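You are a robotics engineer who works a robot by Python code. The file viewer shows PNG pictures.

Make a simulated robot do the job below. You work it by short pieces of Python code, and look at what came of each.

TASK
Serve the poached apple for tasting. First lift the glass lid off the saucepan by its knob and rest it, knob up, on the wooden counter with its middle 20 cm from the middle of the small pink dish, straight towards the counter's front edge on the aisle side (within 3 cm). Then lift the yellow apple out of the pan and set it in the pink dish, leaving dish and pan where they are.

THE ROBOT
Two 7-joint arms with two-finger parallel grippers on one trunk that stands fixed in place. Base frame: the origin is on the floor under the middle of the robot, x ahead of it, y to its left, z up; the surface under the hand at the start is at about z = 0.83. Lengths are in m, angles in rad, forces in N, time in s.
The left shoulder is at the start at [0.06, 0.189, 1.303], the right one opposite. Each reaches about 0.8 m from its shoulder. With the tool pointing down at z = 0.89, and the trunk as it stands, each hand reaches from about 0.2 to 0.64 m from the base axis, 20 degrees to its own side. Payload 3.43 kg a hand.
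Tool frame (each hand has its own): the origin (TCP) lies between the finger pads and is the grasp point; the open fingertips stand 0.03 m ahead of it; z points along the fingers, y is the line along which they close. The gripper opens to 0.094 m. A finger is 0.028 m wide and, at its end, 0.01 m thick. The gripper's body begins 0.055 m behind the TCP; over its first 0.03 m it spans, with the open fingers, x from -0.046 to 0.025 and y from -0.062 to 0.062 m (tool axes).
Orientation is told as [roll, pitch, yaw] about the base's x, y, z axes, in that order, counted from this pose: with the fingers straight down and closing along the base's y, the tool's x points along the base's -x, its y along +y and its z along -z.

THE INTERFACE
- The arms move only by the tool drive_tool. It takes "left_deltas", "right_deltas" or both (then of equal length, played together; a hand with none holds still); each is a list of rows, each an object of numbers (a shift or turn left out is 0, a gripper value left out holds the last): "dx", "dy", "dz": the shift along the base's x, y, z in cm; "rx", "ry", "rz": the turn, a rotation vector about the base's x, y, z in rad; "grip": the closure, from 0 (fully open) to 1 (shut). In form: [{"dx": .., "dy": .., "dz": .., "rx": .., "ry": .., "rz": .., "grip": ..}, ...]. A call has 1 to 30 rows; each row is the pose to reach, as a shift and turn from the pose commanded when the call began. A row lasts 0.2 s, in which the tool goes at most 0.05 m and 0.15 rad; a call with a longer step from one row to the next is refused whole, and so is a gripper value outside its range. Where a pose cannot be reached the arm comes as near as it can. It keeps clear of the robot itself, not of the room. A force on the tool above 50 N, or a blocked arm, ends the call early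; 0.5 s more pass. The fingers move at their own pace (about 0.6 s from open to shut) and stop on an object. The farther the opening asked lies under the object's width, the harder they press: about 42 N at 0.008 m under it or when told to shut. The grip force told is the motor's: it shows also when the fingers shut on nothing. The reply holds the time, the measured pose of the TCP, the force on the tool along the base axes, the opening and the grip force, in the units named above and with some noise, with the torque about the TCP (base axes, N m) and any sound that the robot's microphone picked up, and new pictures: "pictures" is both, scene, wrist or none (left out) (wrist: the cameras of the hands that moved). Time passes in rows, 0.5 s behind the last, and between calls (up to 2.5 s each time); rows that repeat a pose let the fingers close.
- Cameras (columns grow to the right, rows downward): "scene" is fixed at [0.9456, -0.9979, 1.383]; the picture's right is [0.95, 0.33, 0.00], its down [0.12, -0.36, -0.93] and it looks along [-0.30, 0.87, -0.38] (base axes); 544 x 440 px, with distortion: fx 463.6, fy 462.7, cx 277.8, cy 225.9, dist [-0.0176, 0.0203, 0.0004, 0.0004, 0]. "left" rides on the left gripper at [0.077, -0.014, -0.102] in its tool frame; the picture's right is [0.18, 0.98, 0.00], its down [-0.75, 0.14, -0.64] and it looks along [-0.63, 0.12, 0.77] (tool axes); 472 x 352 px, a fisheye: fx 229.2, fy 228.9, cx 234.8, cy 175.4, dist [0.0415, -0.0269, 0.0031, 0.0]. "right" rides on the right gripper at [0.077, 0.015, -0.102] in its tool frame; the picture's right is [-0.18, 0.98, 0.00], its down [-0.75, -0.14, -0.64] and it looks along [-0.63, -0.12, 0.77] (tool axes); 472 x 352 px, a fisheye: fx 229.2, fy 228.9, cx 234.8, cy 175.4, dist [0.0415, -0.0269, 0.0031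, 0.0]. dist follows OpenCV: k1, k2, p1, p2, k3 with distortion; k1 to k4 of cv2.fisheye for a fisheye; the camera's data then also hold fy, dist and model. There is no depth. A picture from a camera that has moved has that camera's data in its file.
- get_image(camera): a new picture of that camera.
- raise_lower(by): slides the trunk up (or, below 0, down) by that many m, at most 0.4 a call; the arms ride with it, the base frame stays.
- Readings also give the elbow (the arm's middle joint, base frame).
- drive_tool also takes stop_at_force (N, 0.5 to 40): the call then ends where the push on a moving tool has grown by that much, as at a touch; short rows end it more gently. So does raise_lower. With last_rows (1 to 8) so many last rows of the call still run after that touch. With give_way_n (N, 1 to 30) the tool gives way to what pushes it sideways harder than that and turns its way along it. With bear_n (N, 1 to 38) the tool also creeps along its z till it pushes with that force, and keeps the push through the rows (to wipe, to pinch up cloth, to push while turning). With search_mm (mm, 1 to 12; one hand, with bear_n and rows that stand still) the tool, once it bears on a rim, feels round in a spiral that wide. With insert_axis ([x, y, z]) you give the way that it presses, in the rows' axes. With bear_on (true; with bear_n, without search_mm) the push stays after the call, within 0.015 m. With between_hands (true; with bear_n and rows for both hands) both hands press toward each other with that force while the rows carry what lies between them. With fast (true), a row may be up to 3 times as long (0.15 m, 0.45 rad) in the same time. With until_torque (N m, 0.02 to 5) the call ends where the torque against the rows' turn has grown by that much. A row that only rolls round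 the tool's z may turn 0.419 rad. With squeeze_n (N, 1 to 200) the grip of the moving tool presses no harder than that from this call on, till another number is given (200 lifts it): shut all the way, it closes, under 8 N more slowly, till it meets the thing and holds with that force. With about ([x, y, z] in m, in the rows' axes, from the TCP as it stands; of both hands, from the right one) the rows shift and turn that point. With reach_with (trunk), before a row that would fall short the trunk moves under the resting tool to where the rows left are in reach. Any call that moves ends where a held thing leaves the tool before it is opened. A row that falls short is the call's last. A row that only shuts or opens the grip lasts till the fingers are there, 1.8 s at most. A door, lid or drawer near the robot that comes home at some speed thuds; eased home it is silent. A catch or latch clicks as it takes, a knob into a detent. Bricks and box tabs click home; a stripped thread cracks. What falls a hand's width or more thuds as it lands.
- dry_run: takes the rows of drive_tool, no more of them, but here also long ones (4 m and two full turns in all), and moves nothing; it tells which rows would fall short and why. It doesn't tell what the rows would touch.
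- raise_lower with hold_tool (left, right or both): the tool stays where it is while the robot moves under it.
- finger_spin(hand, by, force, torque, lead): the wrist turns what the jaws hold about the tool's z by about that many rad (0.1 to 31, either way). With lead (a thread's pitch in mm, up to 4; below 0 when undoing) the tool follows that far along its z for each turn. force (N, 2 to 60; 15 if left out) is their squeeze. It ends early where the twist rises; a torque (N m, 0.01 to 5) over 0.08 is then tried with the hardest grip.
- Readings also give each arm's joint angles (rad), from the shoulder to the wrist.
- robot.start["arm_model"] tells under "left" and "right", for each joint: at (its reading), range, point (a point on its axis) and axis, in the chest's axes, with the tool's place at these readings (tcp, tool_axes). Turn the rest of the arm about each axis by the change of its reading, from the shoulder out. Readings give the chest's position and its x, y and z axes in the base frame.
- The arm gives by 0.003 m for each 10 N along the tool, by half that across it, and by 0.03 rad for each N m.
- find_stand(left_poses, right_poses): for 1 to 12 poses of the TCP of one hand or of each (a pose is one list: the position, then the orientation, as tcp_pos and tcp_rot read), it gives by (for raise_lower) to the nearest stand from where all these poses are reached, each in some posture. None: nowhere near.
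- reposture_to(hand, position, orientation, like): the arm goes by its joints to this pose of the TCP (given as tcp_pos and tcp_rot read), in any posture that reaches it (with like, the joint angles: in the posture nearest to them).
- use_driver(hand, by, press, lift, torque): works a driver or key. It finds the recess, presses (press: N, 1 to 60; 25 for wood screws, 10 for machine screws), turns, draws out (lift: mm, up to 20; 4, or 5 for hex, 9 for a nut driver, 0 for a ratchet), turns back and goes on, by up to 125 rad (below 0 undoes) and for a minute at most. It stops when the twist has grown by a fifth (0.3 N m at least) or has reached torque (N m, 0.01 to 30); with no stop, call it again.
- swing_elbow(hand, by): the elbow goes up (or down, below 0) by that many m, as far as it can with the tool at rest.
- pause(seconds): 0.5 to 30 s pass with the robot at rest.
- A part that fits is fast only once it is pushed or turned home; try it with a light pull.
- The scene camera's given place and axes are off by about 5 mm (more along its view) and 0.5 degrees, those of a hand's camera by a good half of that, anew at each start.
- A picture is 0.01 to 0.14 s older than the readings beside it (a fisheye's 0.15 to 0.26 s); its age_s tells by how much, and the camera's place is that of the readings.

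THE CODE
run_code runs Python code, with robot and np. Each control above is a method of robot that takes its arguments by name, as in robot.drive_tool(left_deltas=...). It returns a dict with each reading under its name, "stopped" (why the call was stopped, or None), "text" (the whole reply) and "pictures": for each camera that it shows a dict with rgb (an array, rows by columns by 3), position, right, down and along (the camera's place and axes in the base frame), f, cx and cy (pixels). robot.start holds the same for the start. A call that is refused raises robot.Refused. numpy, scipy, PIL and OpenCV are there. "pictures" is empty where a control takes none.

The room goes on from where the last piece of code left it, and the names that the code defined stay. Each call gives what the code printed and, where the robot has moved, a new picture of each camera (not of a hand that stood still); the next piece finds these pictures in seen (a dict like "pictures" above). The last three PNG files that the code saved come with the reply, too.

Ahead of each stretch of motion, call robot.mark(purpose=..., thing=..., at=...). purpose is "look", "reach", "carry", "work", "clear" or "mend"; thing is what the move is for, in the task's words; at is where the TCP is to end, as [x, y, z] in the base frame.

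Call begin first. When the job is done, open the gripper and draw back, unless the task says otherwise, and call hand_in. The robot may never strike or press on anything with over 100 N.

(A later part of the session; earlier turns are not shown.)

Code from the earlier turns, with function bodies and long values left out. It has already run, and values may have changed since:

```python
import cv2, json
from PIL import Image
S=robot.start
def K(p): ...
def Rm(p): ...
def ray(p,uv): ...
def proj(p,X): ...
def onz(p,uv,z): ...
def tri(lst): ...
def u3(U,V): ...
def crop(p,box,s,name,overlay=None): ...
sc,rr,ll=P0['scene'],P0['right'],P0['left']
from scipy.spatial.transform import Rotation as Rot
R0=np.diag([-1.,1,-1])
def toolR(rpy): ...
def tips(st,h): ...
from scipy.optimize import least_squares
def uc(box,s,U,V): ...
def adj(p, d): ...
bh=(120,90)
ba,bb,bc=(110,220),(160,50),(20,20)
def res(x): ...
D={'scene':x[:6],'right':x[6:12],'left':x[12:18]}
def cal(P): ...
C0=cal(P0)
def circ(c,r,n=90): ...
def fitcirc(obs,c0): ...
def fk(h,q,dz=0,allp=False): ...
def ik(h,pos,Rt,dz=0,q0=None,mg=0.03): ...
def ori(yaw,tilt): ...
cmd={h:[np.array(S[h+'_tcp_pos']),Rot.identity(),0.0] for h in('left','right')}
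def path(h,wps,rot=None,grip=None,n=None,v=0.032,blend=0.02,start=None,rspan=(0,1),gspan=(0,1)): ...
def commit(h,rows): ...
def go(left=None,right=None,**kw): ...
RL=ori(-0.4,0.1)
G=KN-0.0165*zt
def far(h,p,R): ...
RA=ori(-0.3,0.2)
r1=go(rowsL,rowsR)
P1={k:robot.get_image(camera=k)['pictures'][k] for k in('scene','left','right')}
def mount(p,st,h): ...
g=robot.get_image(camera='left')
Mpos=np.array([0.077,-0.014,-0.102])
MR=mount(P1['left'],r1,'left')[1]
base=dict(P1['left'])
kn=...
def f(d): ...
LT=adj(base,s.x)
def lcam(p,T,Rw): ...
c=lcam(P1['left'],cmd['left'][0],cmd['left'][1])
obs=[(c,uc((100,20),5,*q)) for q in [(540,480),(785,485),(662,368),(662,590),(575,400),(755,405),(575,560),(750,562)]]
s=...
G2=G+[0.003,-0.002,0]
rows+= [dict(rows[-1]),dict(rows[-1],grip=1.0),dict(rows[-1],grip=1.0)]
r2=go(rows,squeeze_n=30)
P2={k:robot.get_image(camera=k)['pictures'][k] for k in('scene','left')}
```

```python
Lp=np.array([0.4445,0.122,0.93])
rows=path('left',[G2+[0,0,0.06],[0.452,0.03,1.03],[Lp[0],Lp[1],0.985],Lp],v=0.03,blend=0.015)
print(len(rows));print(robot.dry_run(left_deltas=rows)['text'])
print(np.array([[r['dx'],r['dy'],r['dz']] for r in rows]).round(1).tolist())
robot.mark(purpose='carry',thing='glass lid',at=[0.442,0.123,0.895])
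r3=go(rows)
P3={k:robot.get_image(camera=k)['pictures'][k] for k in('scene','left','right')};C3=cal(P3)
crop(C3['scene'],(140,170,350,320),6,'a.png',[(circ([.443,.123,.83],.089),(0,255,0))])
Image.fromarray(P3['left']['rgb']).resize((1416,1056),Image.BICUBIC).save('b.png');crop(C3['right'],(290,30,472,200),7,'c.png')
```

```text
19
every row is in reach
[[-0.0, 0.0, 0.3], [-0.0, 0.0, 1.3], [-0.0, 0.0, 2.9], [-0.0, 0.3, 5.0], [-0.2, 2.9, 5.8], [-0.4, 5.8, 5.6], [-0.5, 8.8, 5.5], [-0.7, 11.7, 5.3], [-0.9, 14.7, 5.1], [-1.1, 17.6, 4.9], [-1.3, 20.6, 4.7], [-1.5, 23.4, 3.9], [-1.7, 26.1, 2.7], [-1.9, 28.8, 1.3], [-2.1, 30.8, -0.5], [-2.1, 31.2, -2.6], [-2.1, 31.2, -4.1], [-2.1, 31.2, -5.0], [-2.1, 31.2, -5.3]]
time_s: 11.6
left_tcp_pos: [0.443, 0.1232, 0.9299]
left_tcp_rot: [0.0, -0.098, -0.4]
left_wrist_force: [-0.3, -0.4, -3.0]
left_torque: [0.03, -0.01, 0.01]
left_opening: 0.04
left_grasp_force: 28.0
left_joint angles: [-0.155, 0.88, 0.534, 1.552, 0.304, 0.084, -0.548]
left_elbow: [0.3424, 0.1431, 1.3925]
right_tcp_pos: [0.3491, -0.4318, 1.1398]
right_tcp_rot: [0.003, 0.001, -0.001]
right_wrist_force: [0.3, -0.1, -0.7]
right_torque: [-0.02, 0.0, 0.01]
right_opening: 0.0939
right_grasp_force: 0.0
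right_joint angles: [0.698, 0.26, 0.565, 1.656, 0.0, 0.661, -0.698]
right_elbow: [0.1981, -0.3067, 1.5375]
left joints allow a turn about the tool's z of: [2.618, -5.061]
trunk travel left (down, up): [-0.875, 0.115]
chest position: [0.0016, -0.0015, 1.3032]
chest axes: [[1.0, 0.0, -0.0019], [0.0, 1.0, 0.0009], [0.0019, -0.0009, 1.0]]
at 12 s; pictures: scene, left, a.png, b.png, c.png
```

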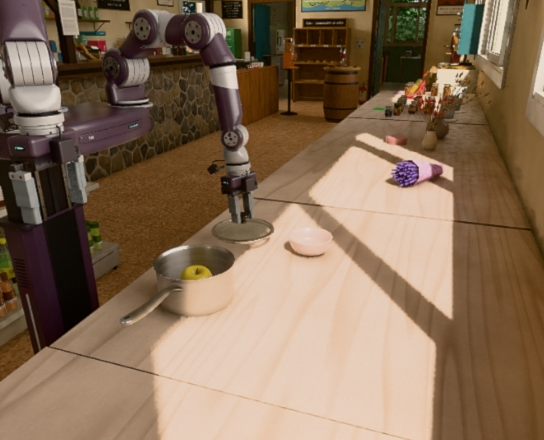

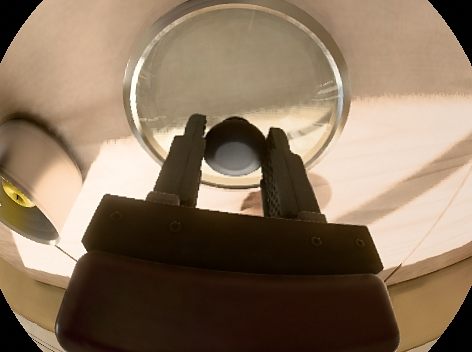

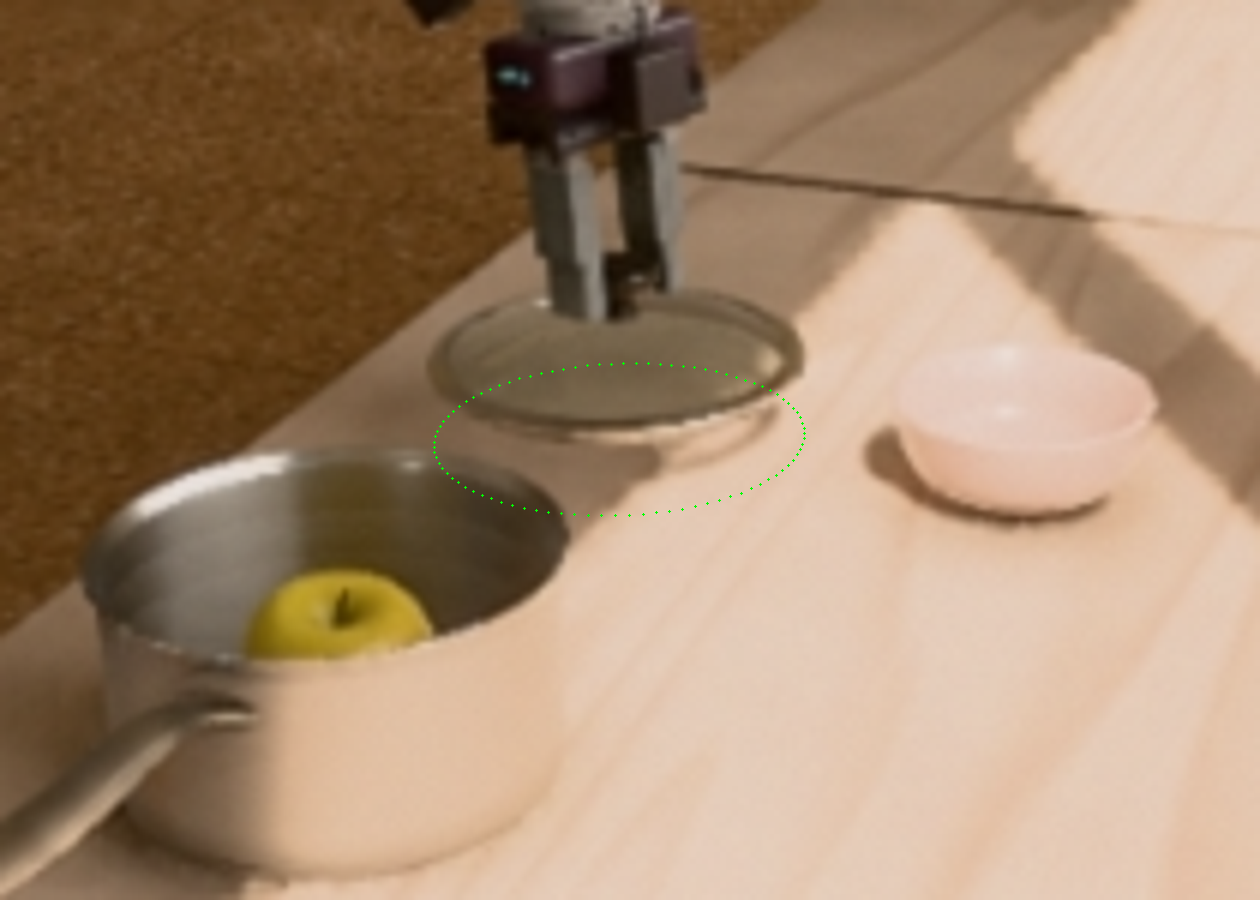

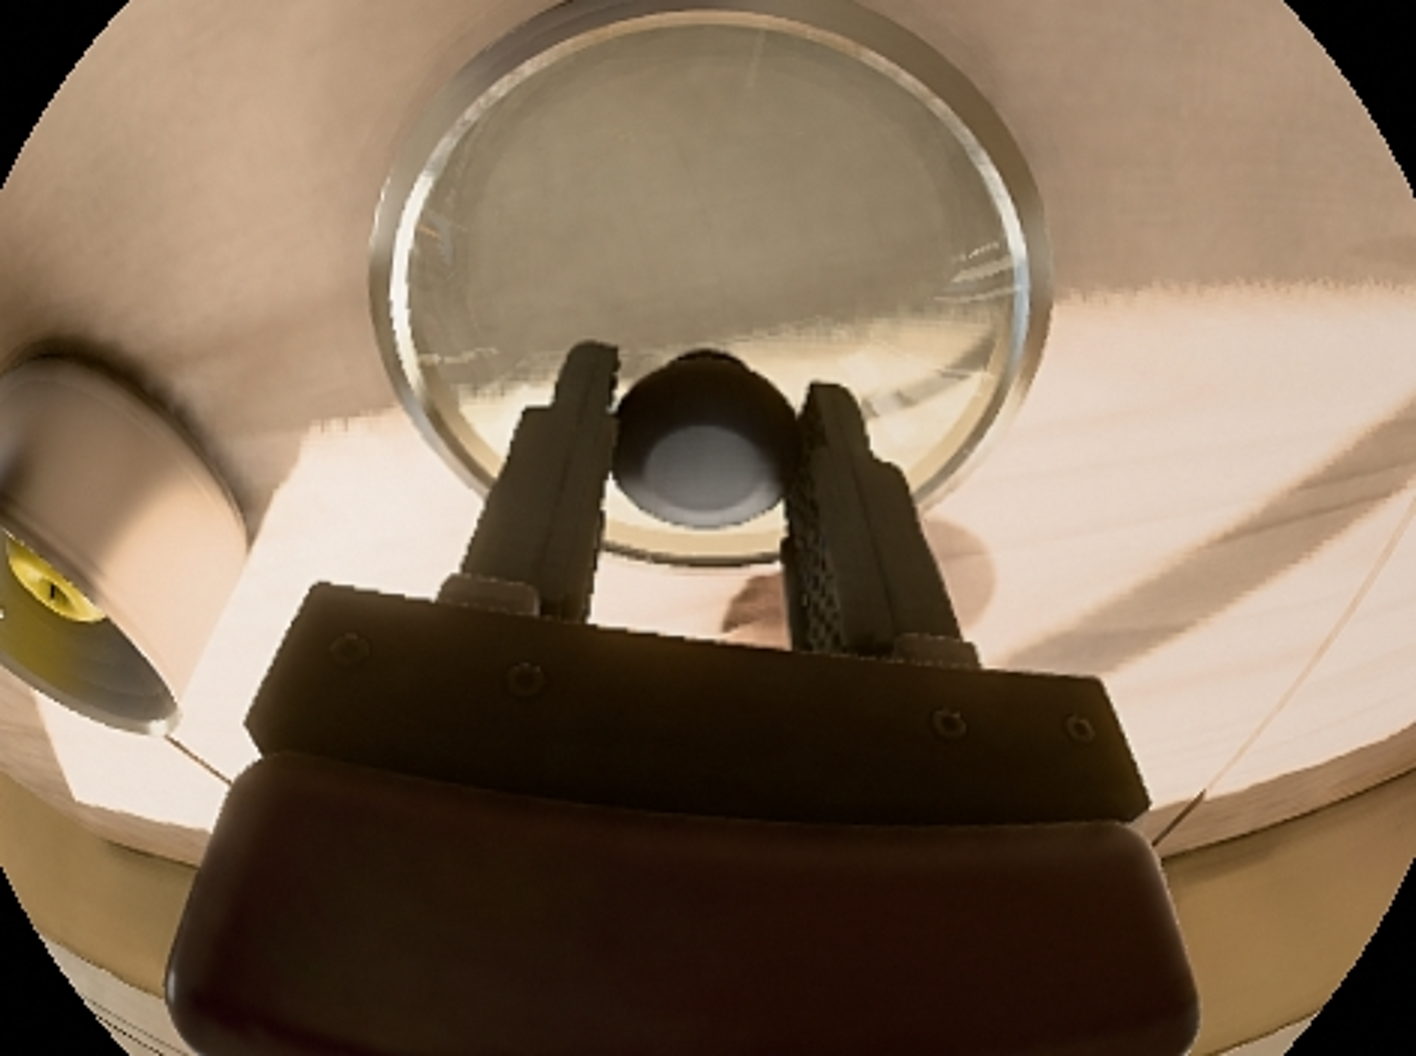

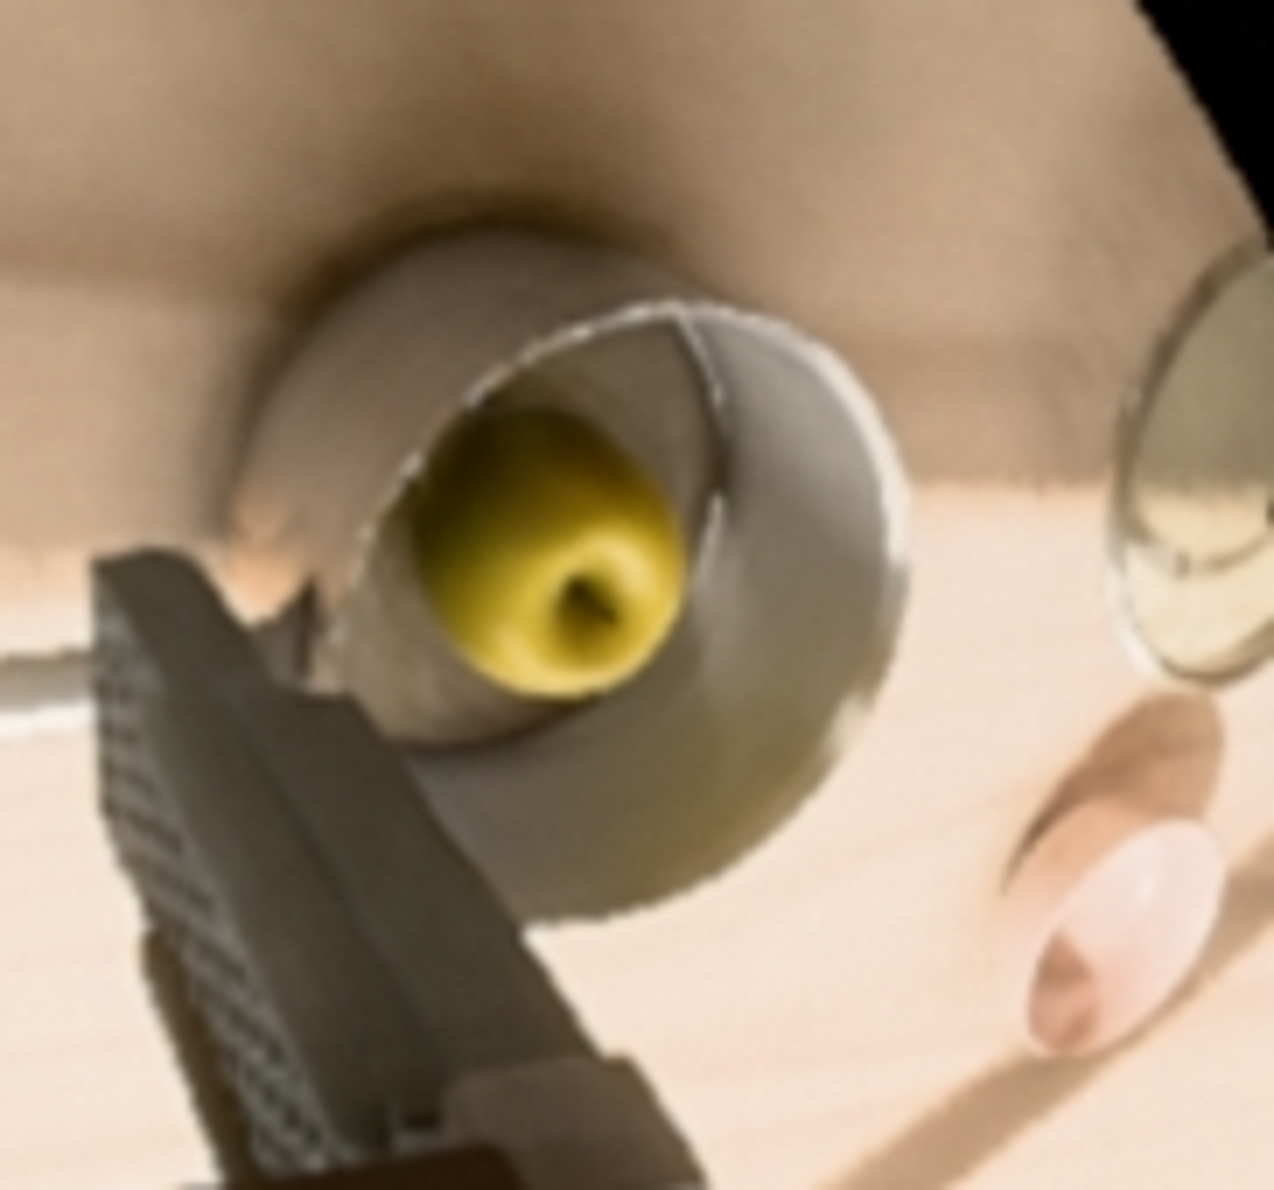

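```python
rows=[dict(dz=-0.4*i) for i in range(1,12)]
r4=go(rows,stop_at_force=4)
cL1=lcam(P1['left'],np.array(r1['left_tcp_pos']),RL);cL2=lcam(P2['left'],np.array(r2['left_tcp_pos']),RL)
ov=[(circ([.6443,.1229,.8798],.0593,50),(0,160,0))]
crop(cL1,(380,95,470,195),8,'a.png',ov);crop(C3['right'],(420,125,472,195),10,'b.png',ov)
```

```text
time_s: 14.1
left_tcp_pos: [0.4417, 0.1223, 0.8991]
left_tcp_rot: [-0.002, -0.098, -0.4]
left_wrist_force: [0.5, -0.5, -3.4]
left_torque: [0.02, 0.04, -0.01]
left_opening: 0.04
left_grasp_force: 27.5
left_joint angles: [-0.157, 0.942, 0.611, 1.424, 0.368, 0.07, -0.611]
left_elbow: [0.3446, 0.1426, 1.3648]
right_tcp_pos: [0.349, -0.4306, 1.14]
right_tcp_rot: [0.001, 0.002, -0.001]
right_wrist_force: [-0.5, -0.6, 0.9]
right_torque: [0.03, 0.0, 0.04]
right_opening: 0.0939
right_grasp_force: 0.0
right_joint angles: [0.698, 0.26, 0.565, 1.656, 0.0, 0.661, -0.698]
right_elbow: [0.1981, -0.3067, 1.5375]
left joints allow a turn about the tool's z of: [2.618, -5.76]
trunk travel left (down, up): [-0.875, 0.115]
chest position: [0.0034, -0.0011, 1.3021]
chest axes: [[1.0, 0.0, -0.0023], [0.0, 1.0, 0.0008], [0.0023, -0.0008, 1.0]]
stopped in row 10 (left hand): the force on the tool changed by as much as was asked; the commanded pose now lies on the row's line, as far along as the tool got
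at 14 s; pictures: scene, left, a.png, b.png
```

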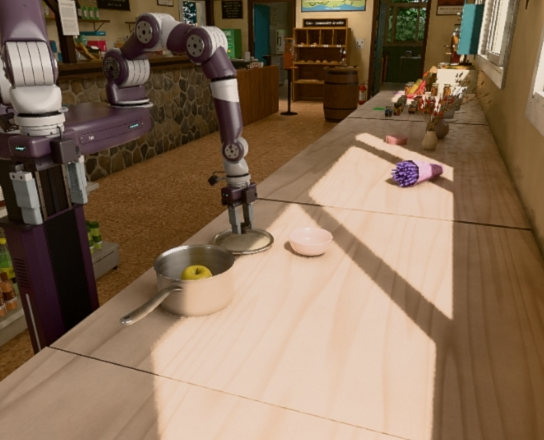

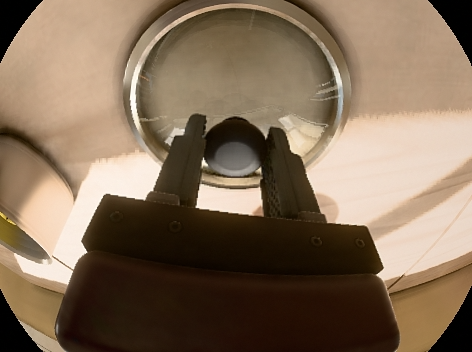

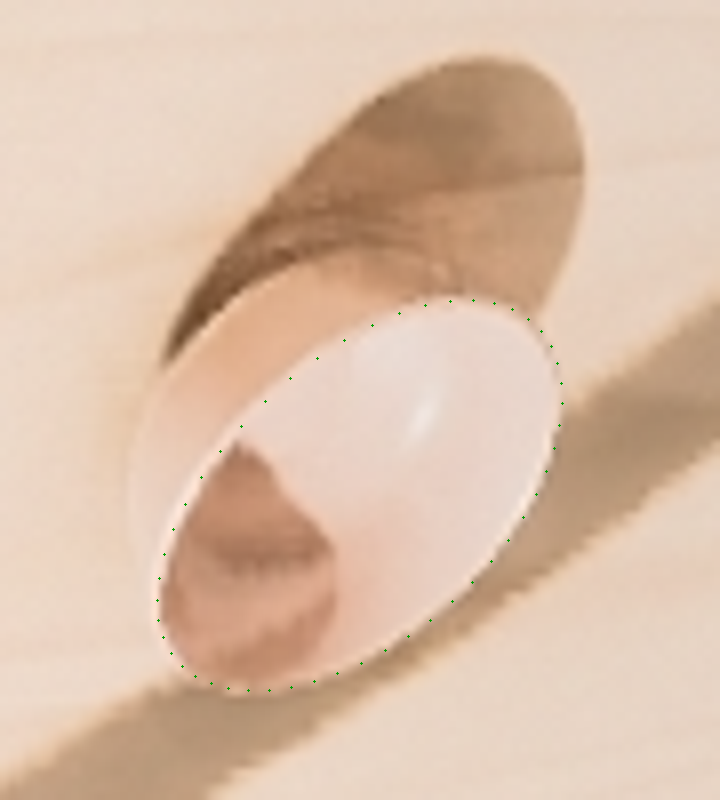

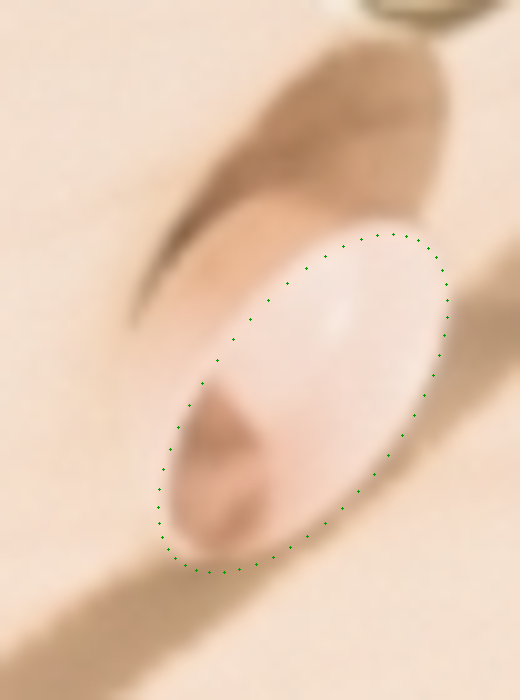

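```python
sil=[(cL2,(100,20),4,[(392,275),(405,205),(450,140),(545,97),(640,135),(690,205),(703,270),(685,340),(635,395),(440,385),(405,335)]),
(cL1,(100,20),5,[(517,285),(535,205),(590,135),(675,108),(760,140),(815,205),(833,275),(815,350),(775,400),(560,390),(528,340)]),
(C0['right'],bb,9,[(437,590),(465,470),(530,390),(625,357),(730,390),(795,470),(820,570),(800,670),(745,735),(500,725),(452,665)]),
(C0['left'],bc,9,[(413,540),(440,450),(520,380),(610,343),(450,640),(560,693),(660,655),(740,580)]),
(C3['right'],(290,30),7,[(412,520),(450,435),(530,408),(610,440),(665,505),(685,570),(650,655),(560,698),(480,665),(428,595)]),
(C3['scene'],(140,170),6,[(247,635),(268,595),(305,573),(340,568),(385,575),(415,598),(432,632)])]
def surf(v,n=60):
    cx,cy,cz,r,h,tp,e=v
    ph=np.linspace(-np.pi/2,np.pi/2,n);th=np.linspace(0,2*np.pi,72,endpoint=False)
    s=np.sign(np.sin(ph))*np.abs(np.sin(ph))**e;rad=r*np.abs(np.cos(ph))**e*(1+tp*s)
    return np.array([[cx+a*np.cos(t),cy+a*np.sin(t),cz+h*b] for a,b in zip(rad,s) for t in th]),rad,cz+h*s
def fs(v):
    X=surf(v,30)[0];r=[]
    for p,b,s,q in sil:
        hull=cv2.convexHull(proj(p,X).astype(np.float32))
        r+=[cv2.pointPolygonTest(hull,tuple(map(float,uc(b,s,*u))),True) for u in q]
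    return np.array(r)
s=least_squares(fs,[.466,-.188,.868,.035,.034,.1,.8],diff_step=None,x_scale=[.001]*5+[.03,.03],jac=lambda v:np.array([(fs(v+d)-fs(v-d))/(2*d.sum()) for d in np.diag([.0003]*5+[.01,.01])]).T)
AP=s.x;print(AP.round(4),np.round(s.fun,1));_,rad,zz=surf(AP,25);print(np.c_[zz,rad].round(4))
obs=[(C3['right'],uc((290,30),7,*q)) for q in [(680,302),(530,358),(410,470),(335,630),(820,350),(905,530),(850,725),(700,885),(540,925)]]+[(C3['scene'],uc((140,170),6,*q)) for q in [(82,575),(150,487),(280,452),(420,455),(530,490),(570,540),(500,615),(370,657),(230,660),(120,628)]]
print('pan rim',fitcirc(obs,[.464,-.188,.92,.085]))
```

```text
[ 0.4641 -0.1892  0.8628  0.0365  0.0412  0.0339  0.7259] [ 0.8  0.6  0.7 -0.9 -0.2 -0.7 -0.7 -0.3  0.2 -0.1  0.5 -0.6 -0.4 -0.6
 -0.4  1.   0.6  0.3  0.5  0.2 -1.  -0.8 -0.2  0.  -0.2 -0.4  0.   0.3
  0.1 -0.2 -0.4 -0.5 -0.7  0.3  0.5  0.5 -0.3  0.3 -0.1  0.  -0.3  1.
  0.1 -0.2 -0.1  1.   0.6  0.8  0.1  0.1  0.8  0.5 -0.1 -0.4 -0.3 -0.3
 -0.1  0.1]
[[0.8216 0.    ]
 [0.8219 0.0081]
 [0.8227 0.0132]
 [0.8239 0.0176]
 [0.8257 0.0214]
 [0.828  0.0247]
 [0.8308 0.0277]
 [0.8341 0.0301]
 [0.8379 0.0322]
 [0.8423 0.0339]
 [0.8474 0.0352]
 [0.8534 0.036 ]
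 [0.8628 0.0365]
 [0.8722 0.0366]
 [0.8783 0.0361]
 [0.8834 0.0351]
 [0.8878 0.0336]
 [0.8916 0.0316]
 [0.8949 0.0291]
 [0.8977 0.0262]
 [0.9    0.0228]
 [0.9017 0.0188]
 [0.903  0.0141]
 [0.9038 0.0086]
 [0.904  0.    ]]
pan rim (array([ 0.4627, -0.1916,  0.9218,  0.0875]), np.float64(0.0046))
at 14 s; pictures: none, as the robot has not moved
```

```python
ims=[robot.get_image(camera='scene')['pictures']['scene']['rgb'].astype(float) for _ in range(6)]
scA=dict(C3['scene']);scA['rgb']=np.mean(ims,0).round().astype(np.uint8)
im=crop(scA,(280,220,340,265),20,'a.png').astype(float)
im=np.clip((im-im.mean((0,1)))*2.5+150,0,255).astype(np.uint8)
for z,r,col in [(0.879,.0593,(0,120,0)),(0.866,.055,(255,0,0)),(0.855,.051,(0,0,255)),(0.845,.046,(0,0,0)),(0.837,.038,(0,200,200))]:
    for u,v in proj(scA,circ([.6443,.1229,z],r,70)): cv2.circle(im,(int((u-280+.5)*20),int((v-220+.5)*20)),2,col,-1)
Image.fromarray(im).save('a.png')
ov=[(circ([.6443,.1229,z],r,70),col) for z,r,col in [(0.879,.0593,(0,120,0)),(0.866,.055,(255,0,0)),(0.855,.051,(0,0,255)),(0.845,.046,(0,0,0)),(0.837,.038,(0,200,200))]]
crop(cL1,(385,115,460,190),14,'b.png',ov)
```

```text
at 14 s; pictures: a.png, b.png
```

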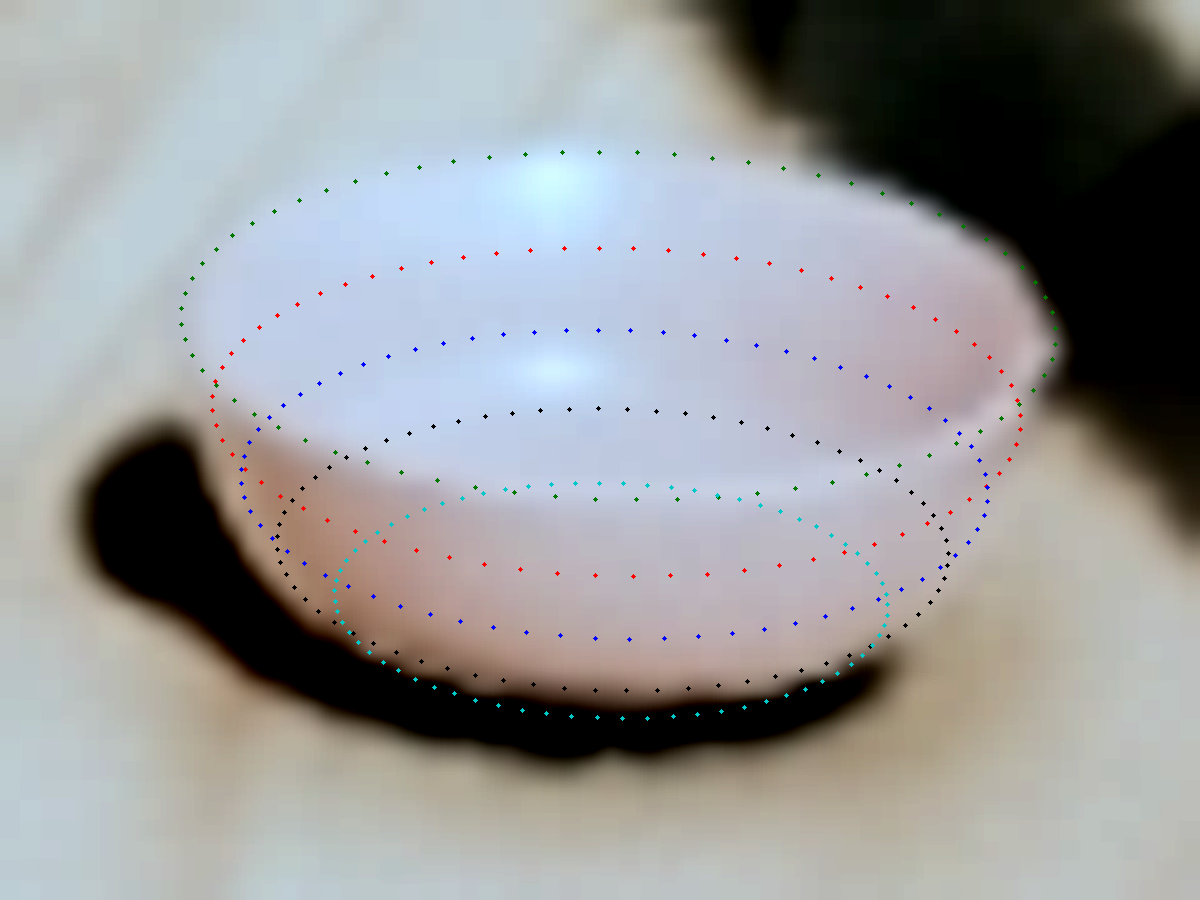

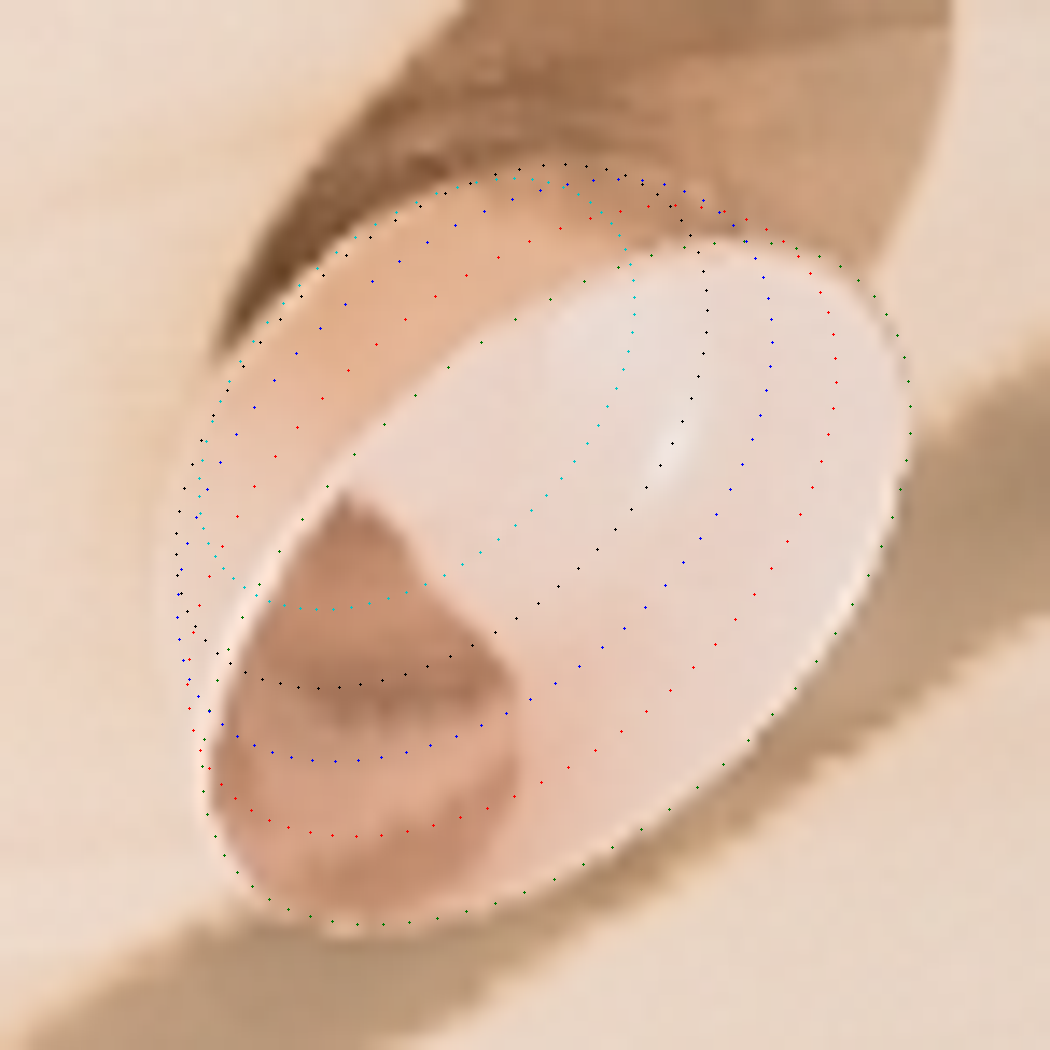

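```python
cmd['left'][0]=np.array([0.4445,0.122,0.899]);cmd['left'][2]=1.0
robot.mark(purpose='clear',thing='glass lid',at=[0.442,0.122,0.95])
rows=[dict(dz=-0.12),dict(dz=-0.12,grip=0.3),dict(dz=-0.12,grip=0.3)]
r5=go(rows)
zA=RA.apply([0,0,-1]);A=np.array([0.464,-0.189,0.872]);GA=A-0.021*zA+[0.003,-0.002,0];HA=GA+[-0.008,0.003,0.085]
p=cmd['left'][0]
rows=path('left',[p+[-0.002,0,0.065],[0.448,0.02,1.0],[HA[0],HA[1]+0.03,1.0],HA],RA,0.0,v=0.034,blend=0.015,rspan=(0.15,0.9),gspan=(0.2,0.7))
print(np.array([[r['dx'],r['dy'],r['dz']] for r in rows]).round(1).tolist())
t=robot.dry_run(left_deltas=rows)['text'];print(t)
if r5['left_opening']>0.055 and 'every row' in t:
    robot.mark(purpose='reach',thing='yellow apple',at=GA.round(4).tolist())
    r6=go(rows)
    P6={k:robot.get_image(camera=k)['pictures'][k] for k in('scene','left','right')};C6=cal(P6)
    c6=lcam(P6['left'],cmd['left'][0],cmd['left'][1])
    crop(c6,(100,0,380,240),5,'b.png',[(circ([.467,-.191,.872],.036,60),(255,0,0))])
    crop(C6['scene'],(140,170,350,320),6,'a.png',[(circ([.444,.123,.84],.089),(0,255,0))])
```

```text
time_s: 15.0
left_tcp_pos: [0.4403, 0.1235, 0.8969]
left_tcp_rot: [0.0, -0.098, -0.4]
left_wrist_force: [0.7, 0.0, 0.2]
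left_mean force: [-0.08, -0.33, 0.15]
left_torque: [-0.02, 0.02, -0.03]
left_opening: 0.0663
left_grasp_force: 0.2
left_joint angles: [-0.157, 0.948, 0.611, 1.424, 0.367, 0.068, -0.609]
left_elbow: [0.3459, 0.1445, 1.3631]
right_tcp_pos: [0.3474, -0.4311, 1.1389]
right_tcp_rot: [0.003, 0.001, -0.001]
right_wrist_force: [-0.3, -0.2, -0.6]
right_mean force: [0.08, 0.1, -0.27]
right_torque: [-0.03, 0.0, 0.0]
right_opening: 0.0939
right_grasp_force: 0.0
right_joint angles: [0.698, 0.26, 0.565, 1.655, 0.0, 0.661, -0.696]
right_elbow: [0.1981, -0.3067, 1.5375]
left joints allow a turn about the tool's z of: [2.618, -5.76]
trunk travel left (down, up): [-0.875, 0.115]
chest position: [0.0021, -0.0008, 1.3027]
chest axes: [[1.0, 0.0, -0.0017], [0.0, 1.0, 0.0009], [0.0017, -0.0009, 1.0]]
[[-0.0, -0.0, 0.5], [-0.1, -0.0, 1.8], [-0.1, -0.0, 4.1], [-0.1, -1.3, 6.8], [0.0, -4.4, 8.1], [0.2, -7.6, 9.3], [0.4, -10.8, 10.1], [0.5, -14.2, 10.2], [0.6, -17.6, 10.2], [0.8, -21.0, 10.2], [0.9, -24.3, 10.2], [1.0, -27.4, 10.0], [1.0, -29.4, 9.0], [1.1, -30.5, 8.2], [1.1, -30.9, 8.0]]
every row is in reach
time_s: 18.4
left_tcp_pos: [0.452, -0.1876, 0.9767]
left_tcp_rot: [0.005, -0.196, -0.3]
left_wrist_force: [0.1, -0.6, -0.8]
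left_torque: [0.0, 0.0, 0.02]
left_opening: 0.0939
left_grasp_force: 0.0
left_joint angles: [-0.799, 1.166, 0.175, 1.122, -0.202, 0.513, 0.667]
left_elbow: [0.2778, -0.0301, 1.3678]
right_tcp_pos: [0.3473, -0.4312, 1.139]
right_tcp_rot: [0.003, 0.001, -0.001]
right_wrist_force: [-0.4, -0.1, 0.0]
right_torque: [0.03, 0.0, 0.04]
right_opening: 0.0939
right_grasp_force: 0.0
right_joint angles: [0.695, 0.258, 0.565, 1.658, -0.002, 0.661, -0.693]
right_elbow: [0.1987, -0.3039, 1.5385]
left joints allow a turn about the tool's z of: [3.665, -2.269]
trunk travel left (down, up): [-0.875, 0.115]
chest position: [0.0019, -0.0026, 1.3024]
chest axes: [[1.0, 0.0, -0.0015], [0.0, 1.0, 0.0019], [0.0015, -0.0019, 1.0]]
at 18 s; pictures: scene, left, b.png, a.png
```

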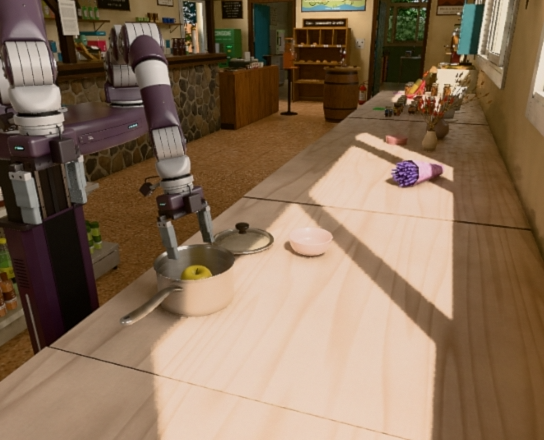

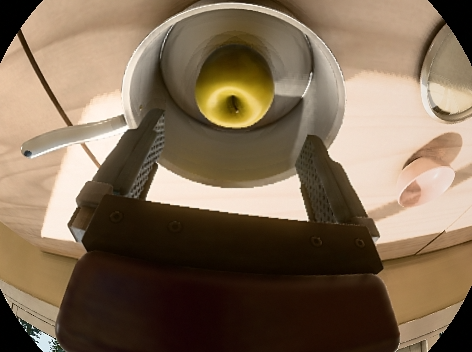

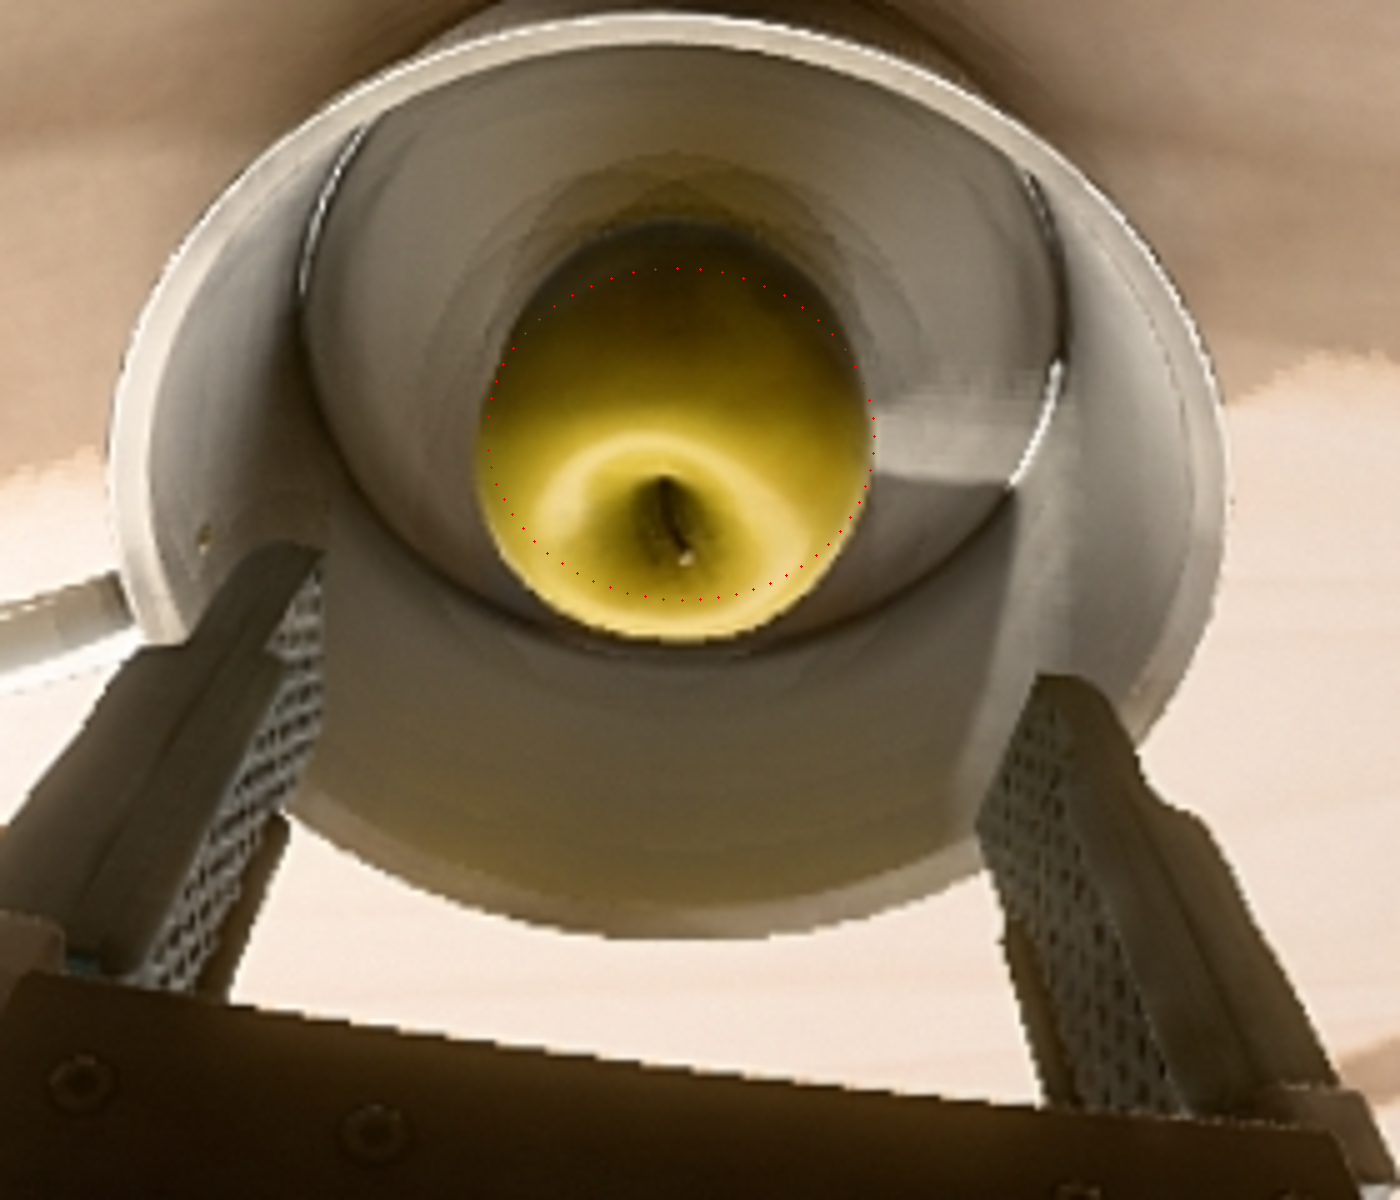

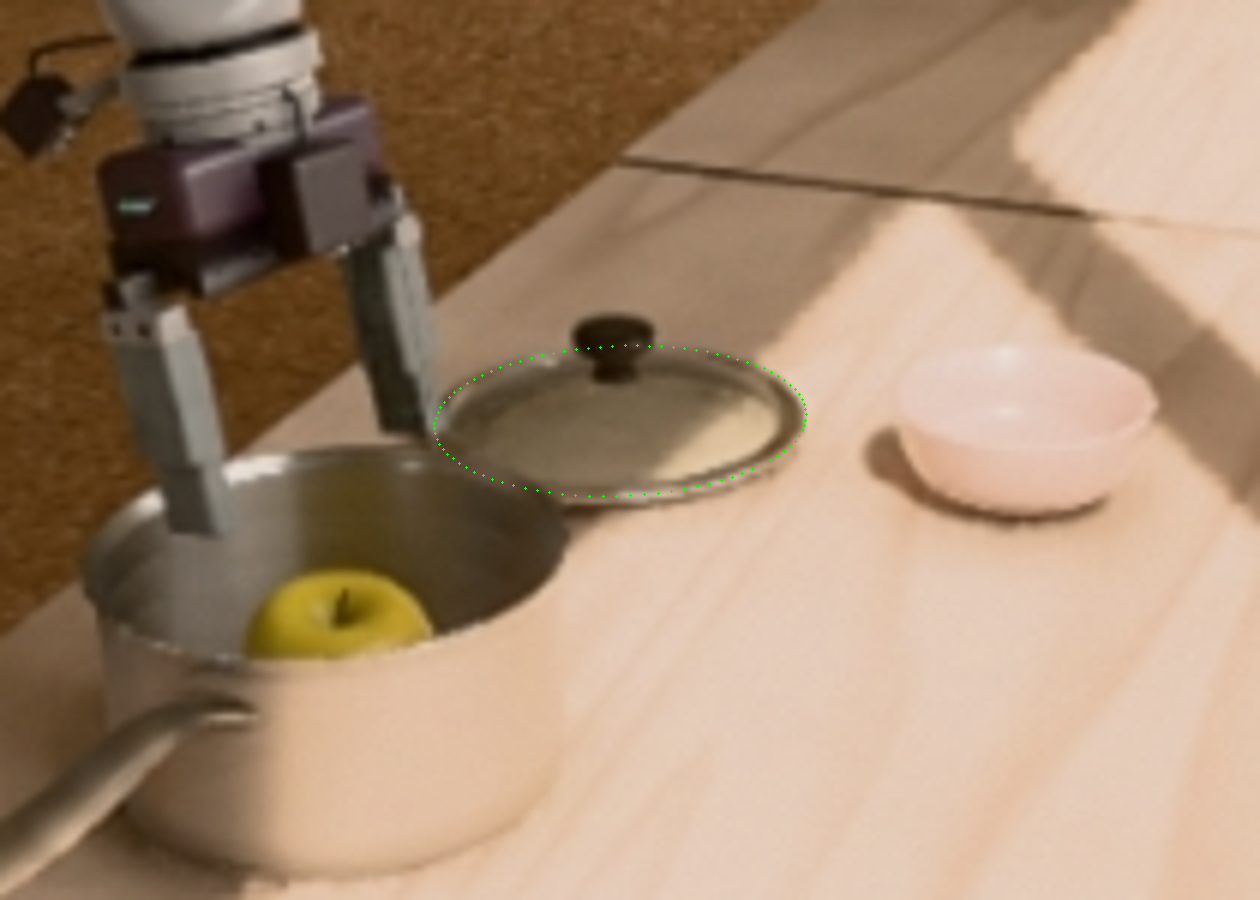

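```python
GA2=GA+[0,-0.001,0]
rows=path('left',[GA2],n=7)
rows+=[dict(rows[-1]),dict(rows[-1],grip=1.0),dict(rows[-1],grip=1.0)]
r7=go(rows,squeeze_n=14)
P7={k:robot.get_image(camera=k)['pictures'][k] for k in('scene','left','right')};C7=cal(P7)
crop(P7['left'],(100,0,380,240),4,'b.png');crop(C7['scene'],(130,190,260,320),7,'a.png')
```

```text
time_s: 22.3
left_tcp_pos: [0.4605, -0.1901, 0.8894]
left_tcp_rot: [-0.001, -0.205, -0.3]
left_wrist_force: [-0.4, -0.3, -0.4]
left_mean force: [0.02, 0.06, 0.06]
left_torque: [0.0, 0.01, 0.0]
left_opening: 0.0709
left_grasp_force: 12.0
left_joint angles: [-0.791, 1.459, 0.134, 0.874, -0.197, 0.499, 0.656]
left_elbow: [0.2809, -0.0369, 1.2832]
right_tcp_pos: [0.3473, -0.4313, 1.139]
right_tcp_rot: [0.003, 0.001, -0.001]
right_wrist_force: [-0.7, -0.7, 0.1]
right_mean force: [-0.16, 0.01, -0.04]
right_torque: [0.04, 0.04, -0.01]
right_opening: 0.0939
right_grasp_force: 0.0
right_joint angles: [0.696, 0.257, 0.565, 1.658, -0.002, 0.661, -0.693]
right_elbow: [0.1986, -0.3039, 1.5358]
left joints allow a turn about the tool's z of: [3.665, -2.269]
trunk travel left (down, up): [-0.875, 0.115]
chest position: [0.0019, -0.0027, 1.3024]
chest axes: [[1.0, 0.0, -0.0015], [0.0, 1.0, 0.0019], [0.0015, -0.0019, 1.0]]
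at 22 s; pictures: scene, left, b.png, a.png
```

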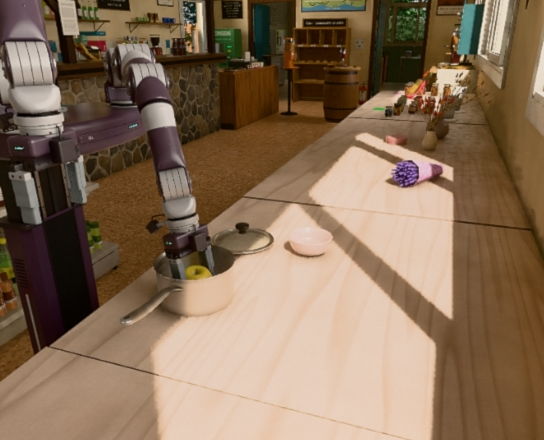

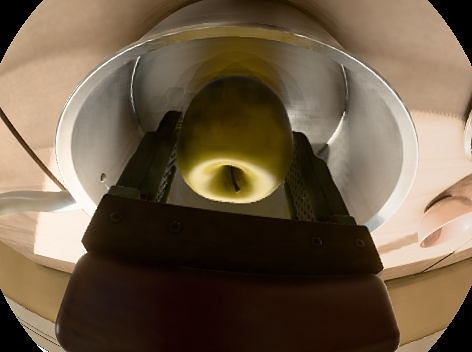

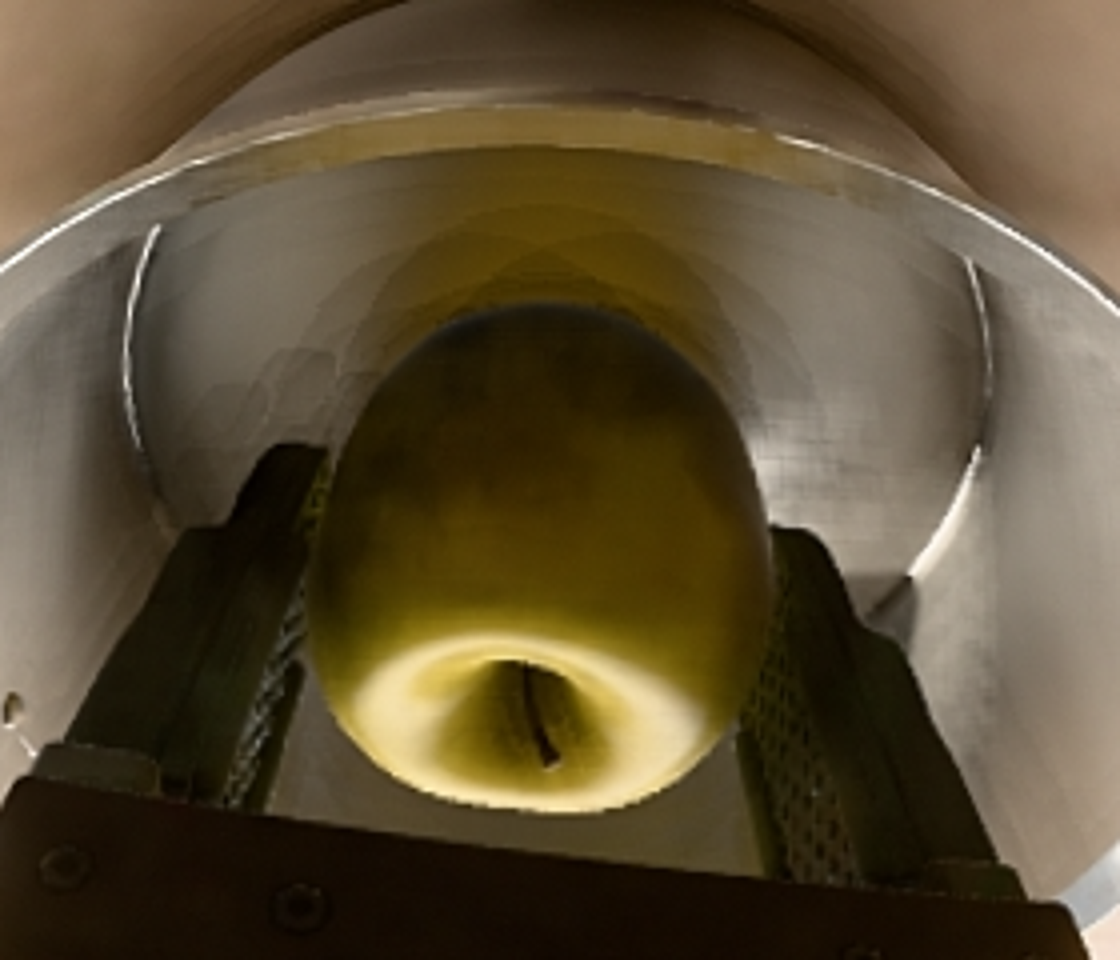

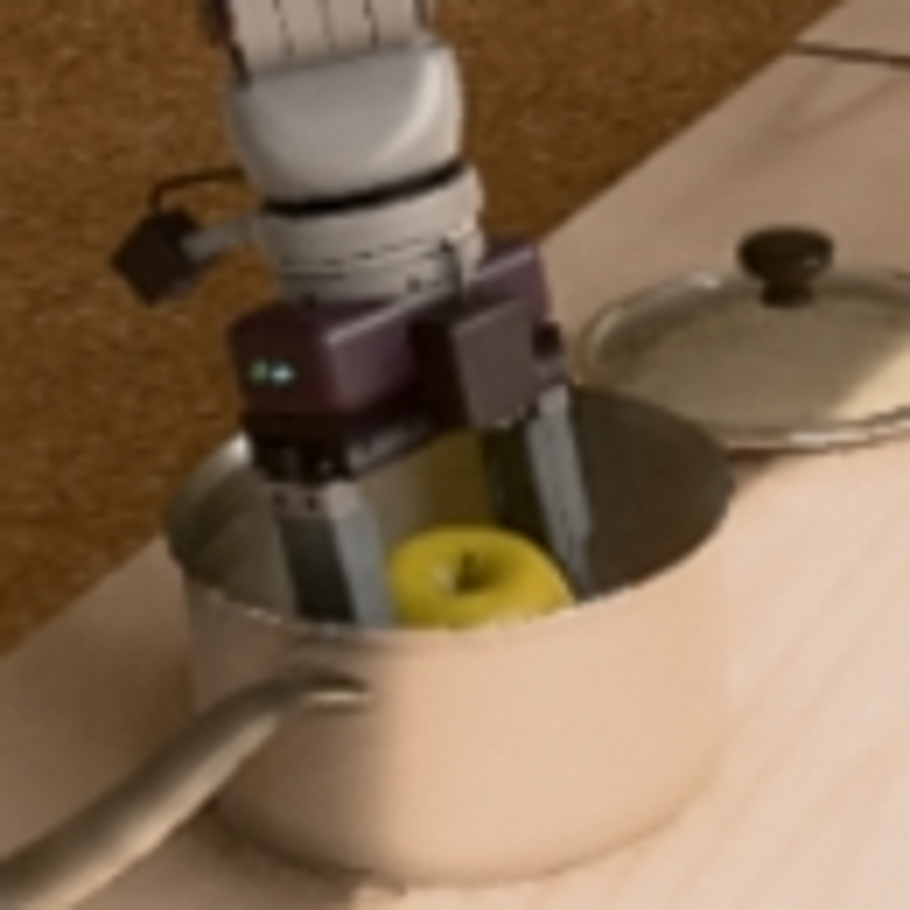

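```python
HD=np.array([0.6435,0.121,0.945])
rows=path('left',[GA2+[0,0,0.135],[0.57,0.0,1.02],[HD[0],HD[1],0.995],HD],v=0.03,blend=0.015)
print(np.array([[r['dx'],r['dy'],r['dz']] for r in rows]).round(1).tolist())
t=robot.dry_run(left_deltas=rows+[dict(rows[-1],dz=0.0)])['text'];print(t)
if 'every row' in t:
    robot.mark(purpose='carry',thing='yellow apple',at=[0.641,0.122,0.897])
    r8=go(rows)
    P8={k:robot.get_image(camera=k)['pictures'][k] for k in('scene','left','right')};C8=cal(P8)
    c8=lcam(P8['left'],np.array(r8['left_tcp_pos']),Rot.from_euler('xyz',r8['left_tcp_rot']))
    ov=[(circ([.6443,.1229,.8798],.0593,60),(0,160,0)),(tips(r8,'left'),(255,0,0))]
    crop(c8,(100,0,380,240),5,'b.png',ov);crop(C8['scene'],(265,170,355,270),11,'a.png',ov);crop(C8['right'],(410,120,472,220),10,'c.png',ov)
```

```text
[[0.0, -0.0, 0.3], [0.0, -0.0, 1.1], [0.0, -0.0, 2.5], [0.0, -0.0, 4.3], [0.0, -0.0, 6.8], [0.0, 0.0, 9.7], [0.2, 0.4, 12.7], [1.6, 2.9, 13.4], [3.1, 5.6, 13.3], [4.6, 8.2, 13.2], [6.1, 10.9, 13.1], [7.6, 13.6, 13.0], [9.1, 16.3, 12.9], [10.6, 19.0, 12.7], [12.2, 21.6, 12.2], [13.8, 24.1, 11.7], [15.4, 26.7, 11.2], [16.8, 29.2, 10.6], [17.9, 30.9, 9.4], [18.0, 31.2, 7.6], [18.0, 31.2, 6.3], [18.0, 31.2, 5.5], [18.0, 31.2, 5.2]]
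every row is in reach
time_s: 27.5
left_tcp_pos: [0.6417, 0.1214, 0.9449]
left_tcp_rot: [-0.002, -0.2, -0.298]
left_wrist_force: [-0.3, -0.7, -2.5]
left_torque: [0.01, 0.0, -0.01]
left_opening: 0.0709
left_grasp_force: 11.5
left_joint angles: [-0.098, 1.426, 0.082, 0.792, 0.07, 0.648, -0.253]
left_elbow: [0.3779, 0.1583, 1.3012]
right_tcp_pos: [0.3475, -0.4311, 1.139]
right_tcp_rot: [0.003, 0.001, -0.001]
right_wrist_force: [0.2, 0.8, 0.1]
right_torque: [0.0, -0.01, -0.01]
right_opening: 0.0939
right_grasp_force: 0.0
right_joint angles: [0.7, 0.258, 0.565, 1.658, 0.0, 0.66, -0.698]
right_elbow: [0.2003, -0.3069, 1.5375]
left joints allow a turn about the tool's z of: [2.618, -3.142]
trunk travel left (down, up): [-0.875, 0.115]
chest position: [0.0032, -0.0017, 1.3032]
chest axes: [[1.0, 0.0, -0.0023], [0.0, 1.0, 0.0008], [0.0023, -0.0008, 1.0]]
at 27 s; pictures: scene, left, b.png, a.png, c.png
```

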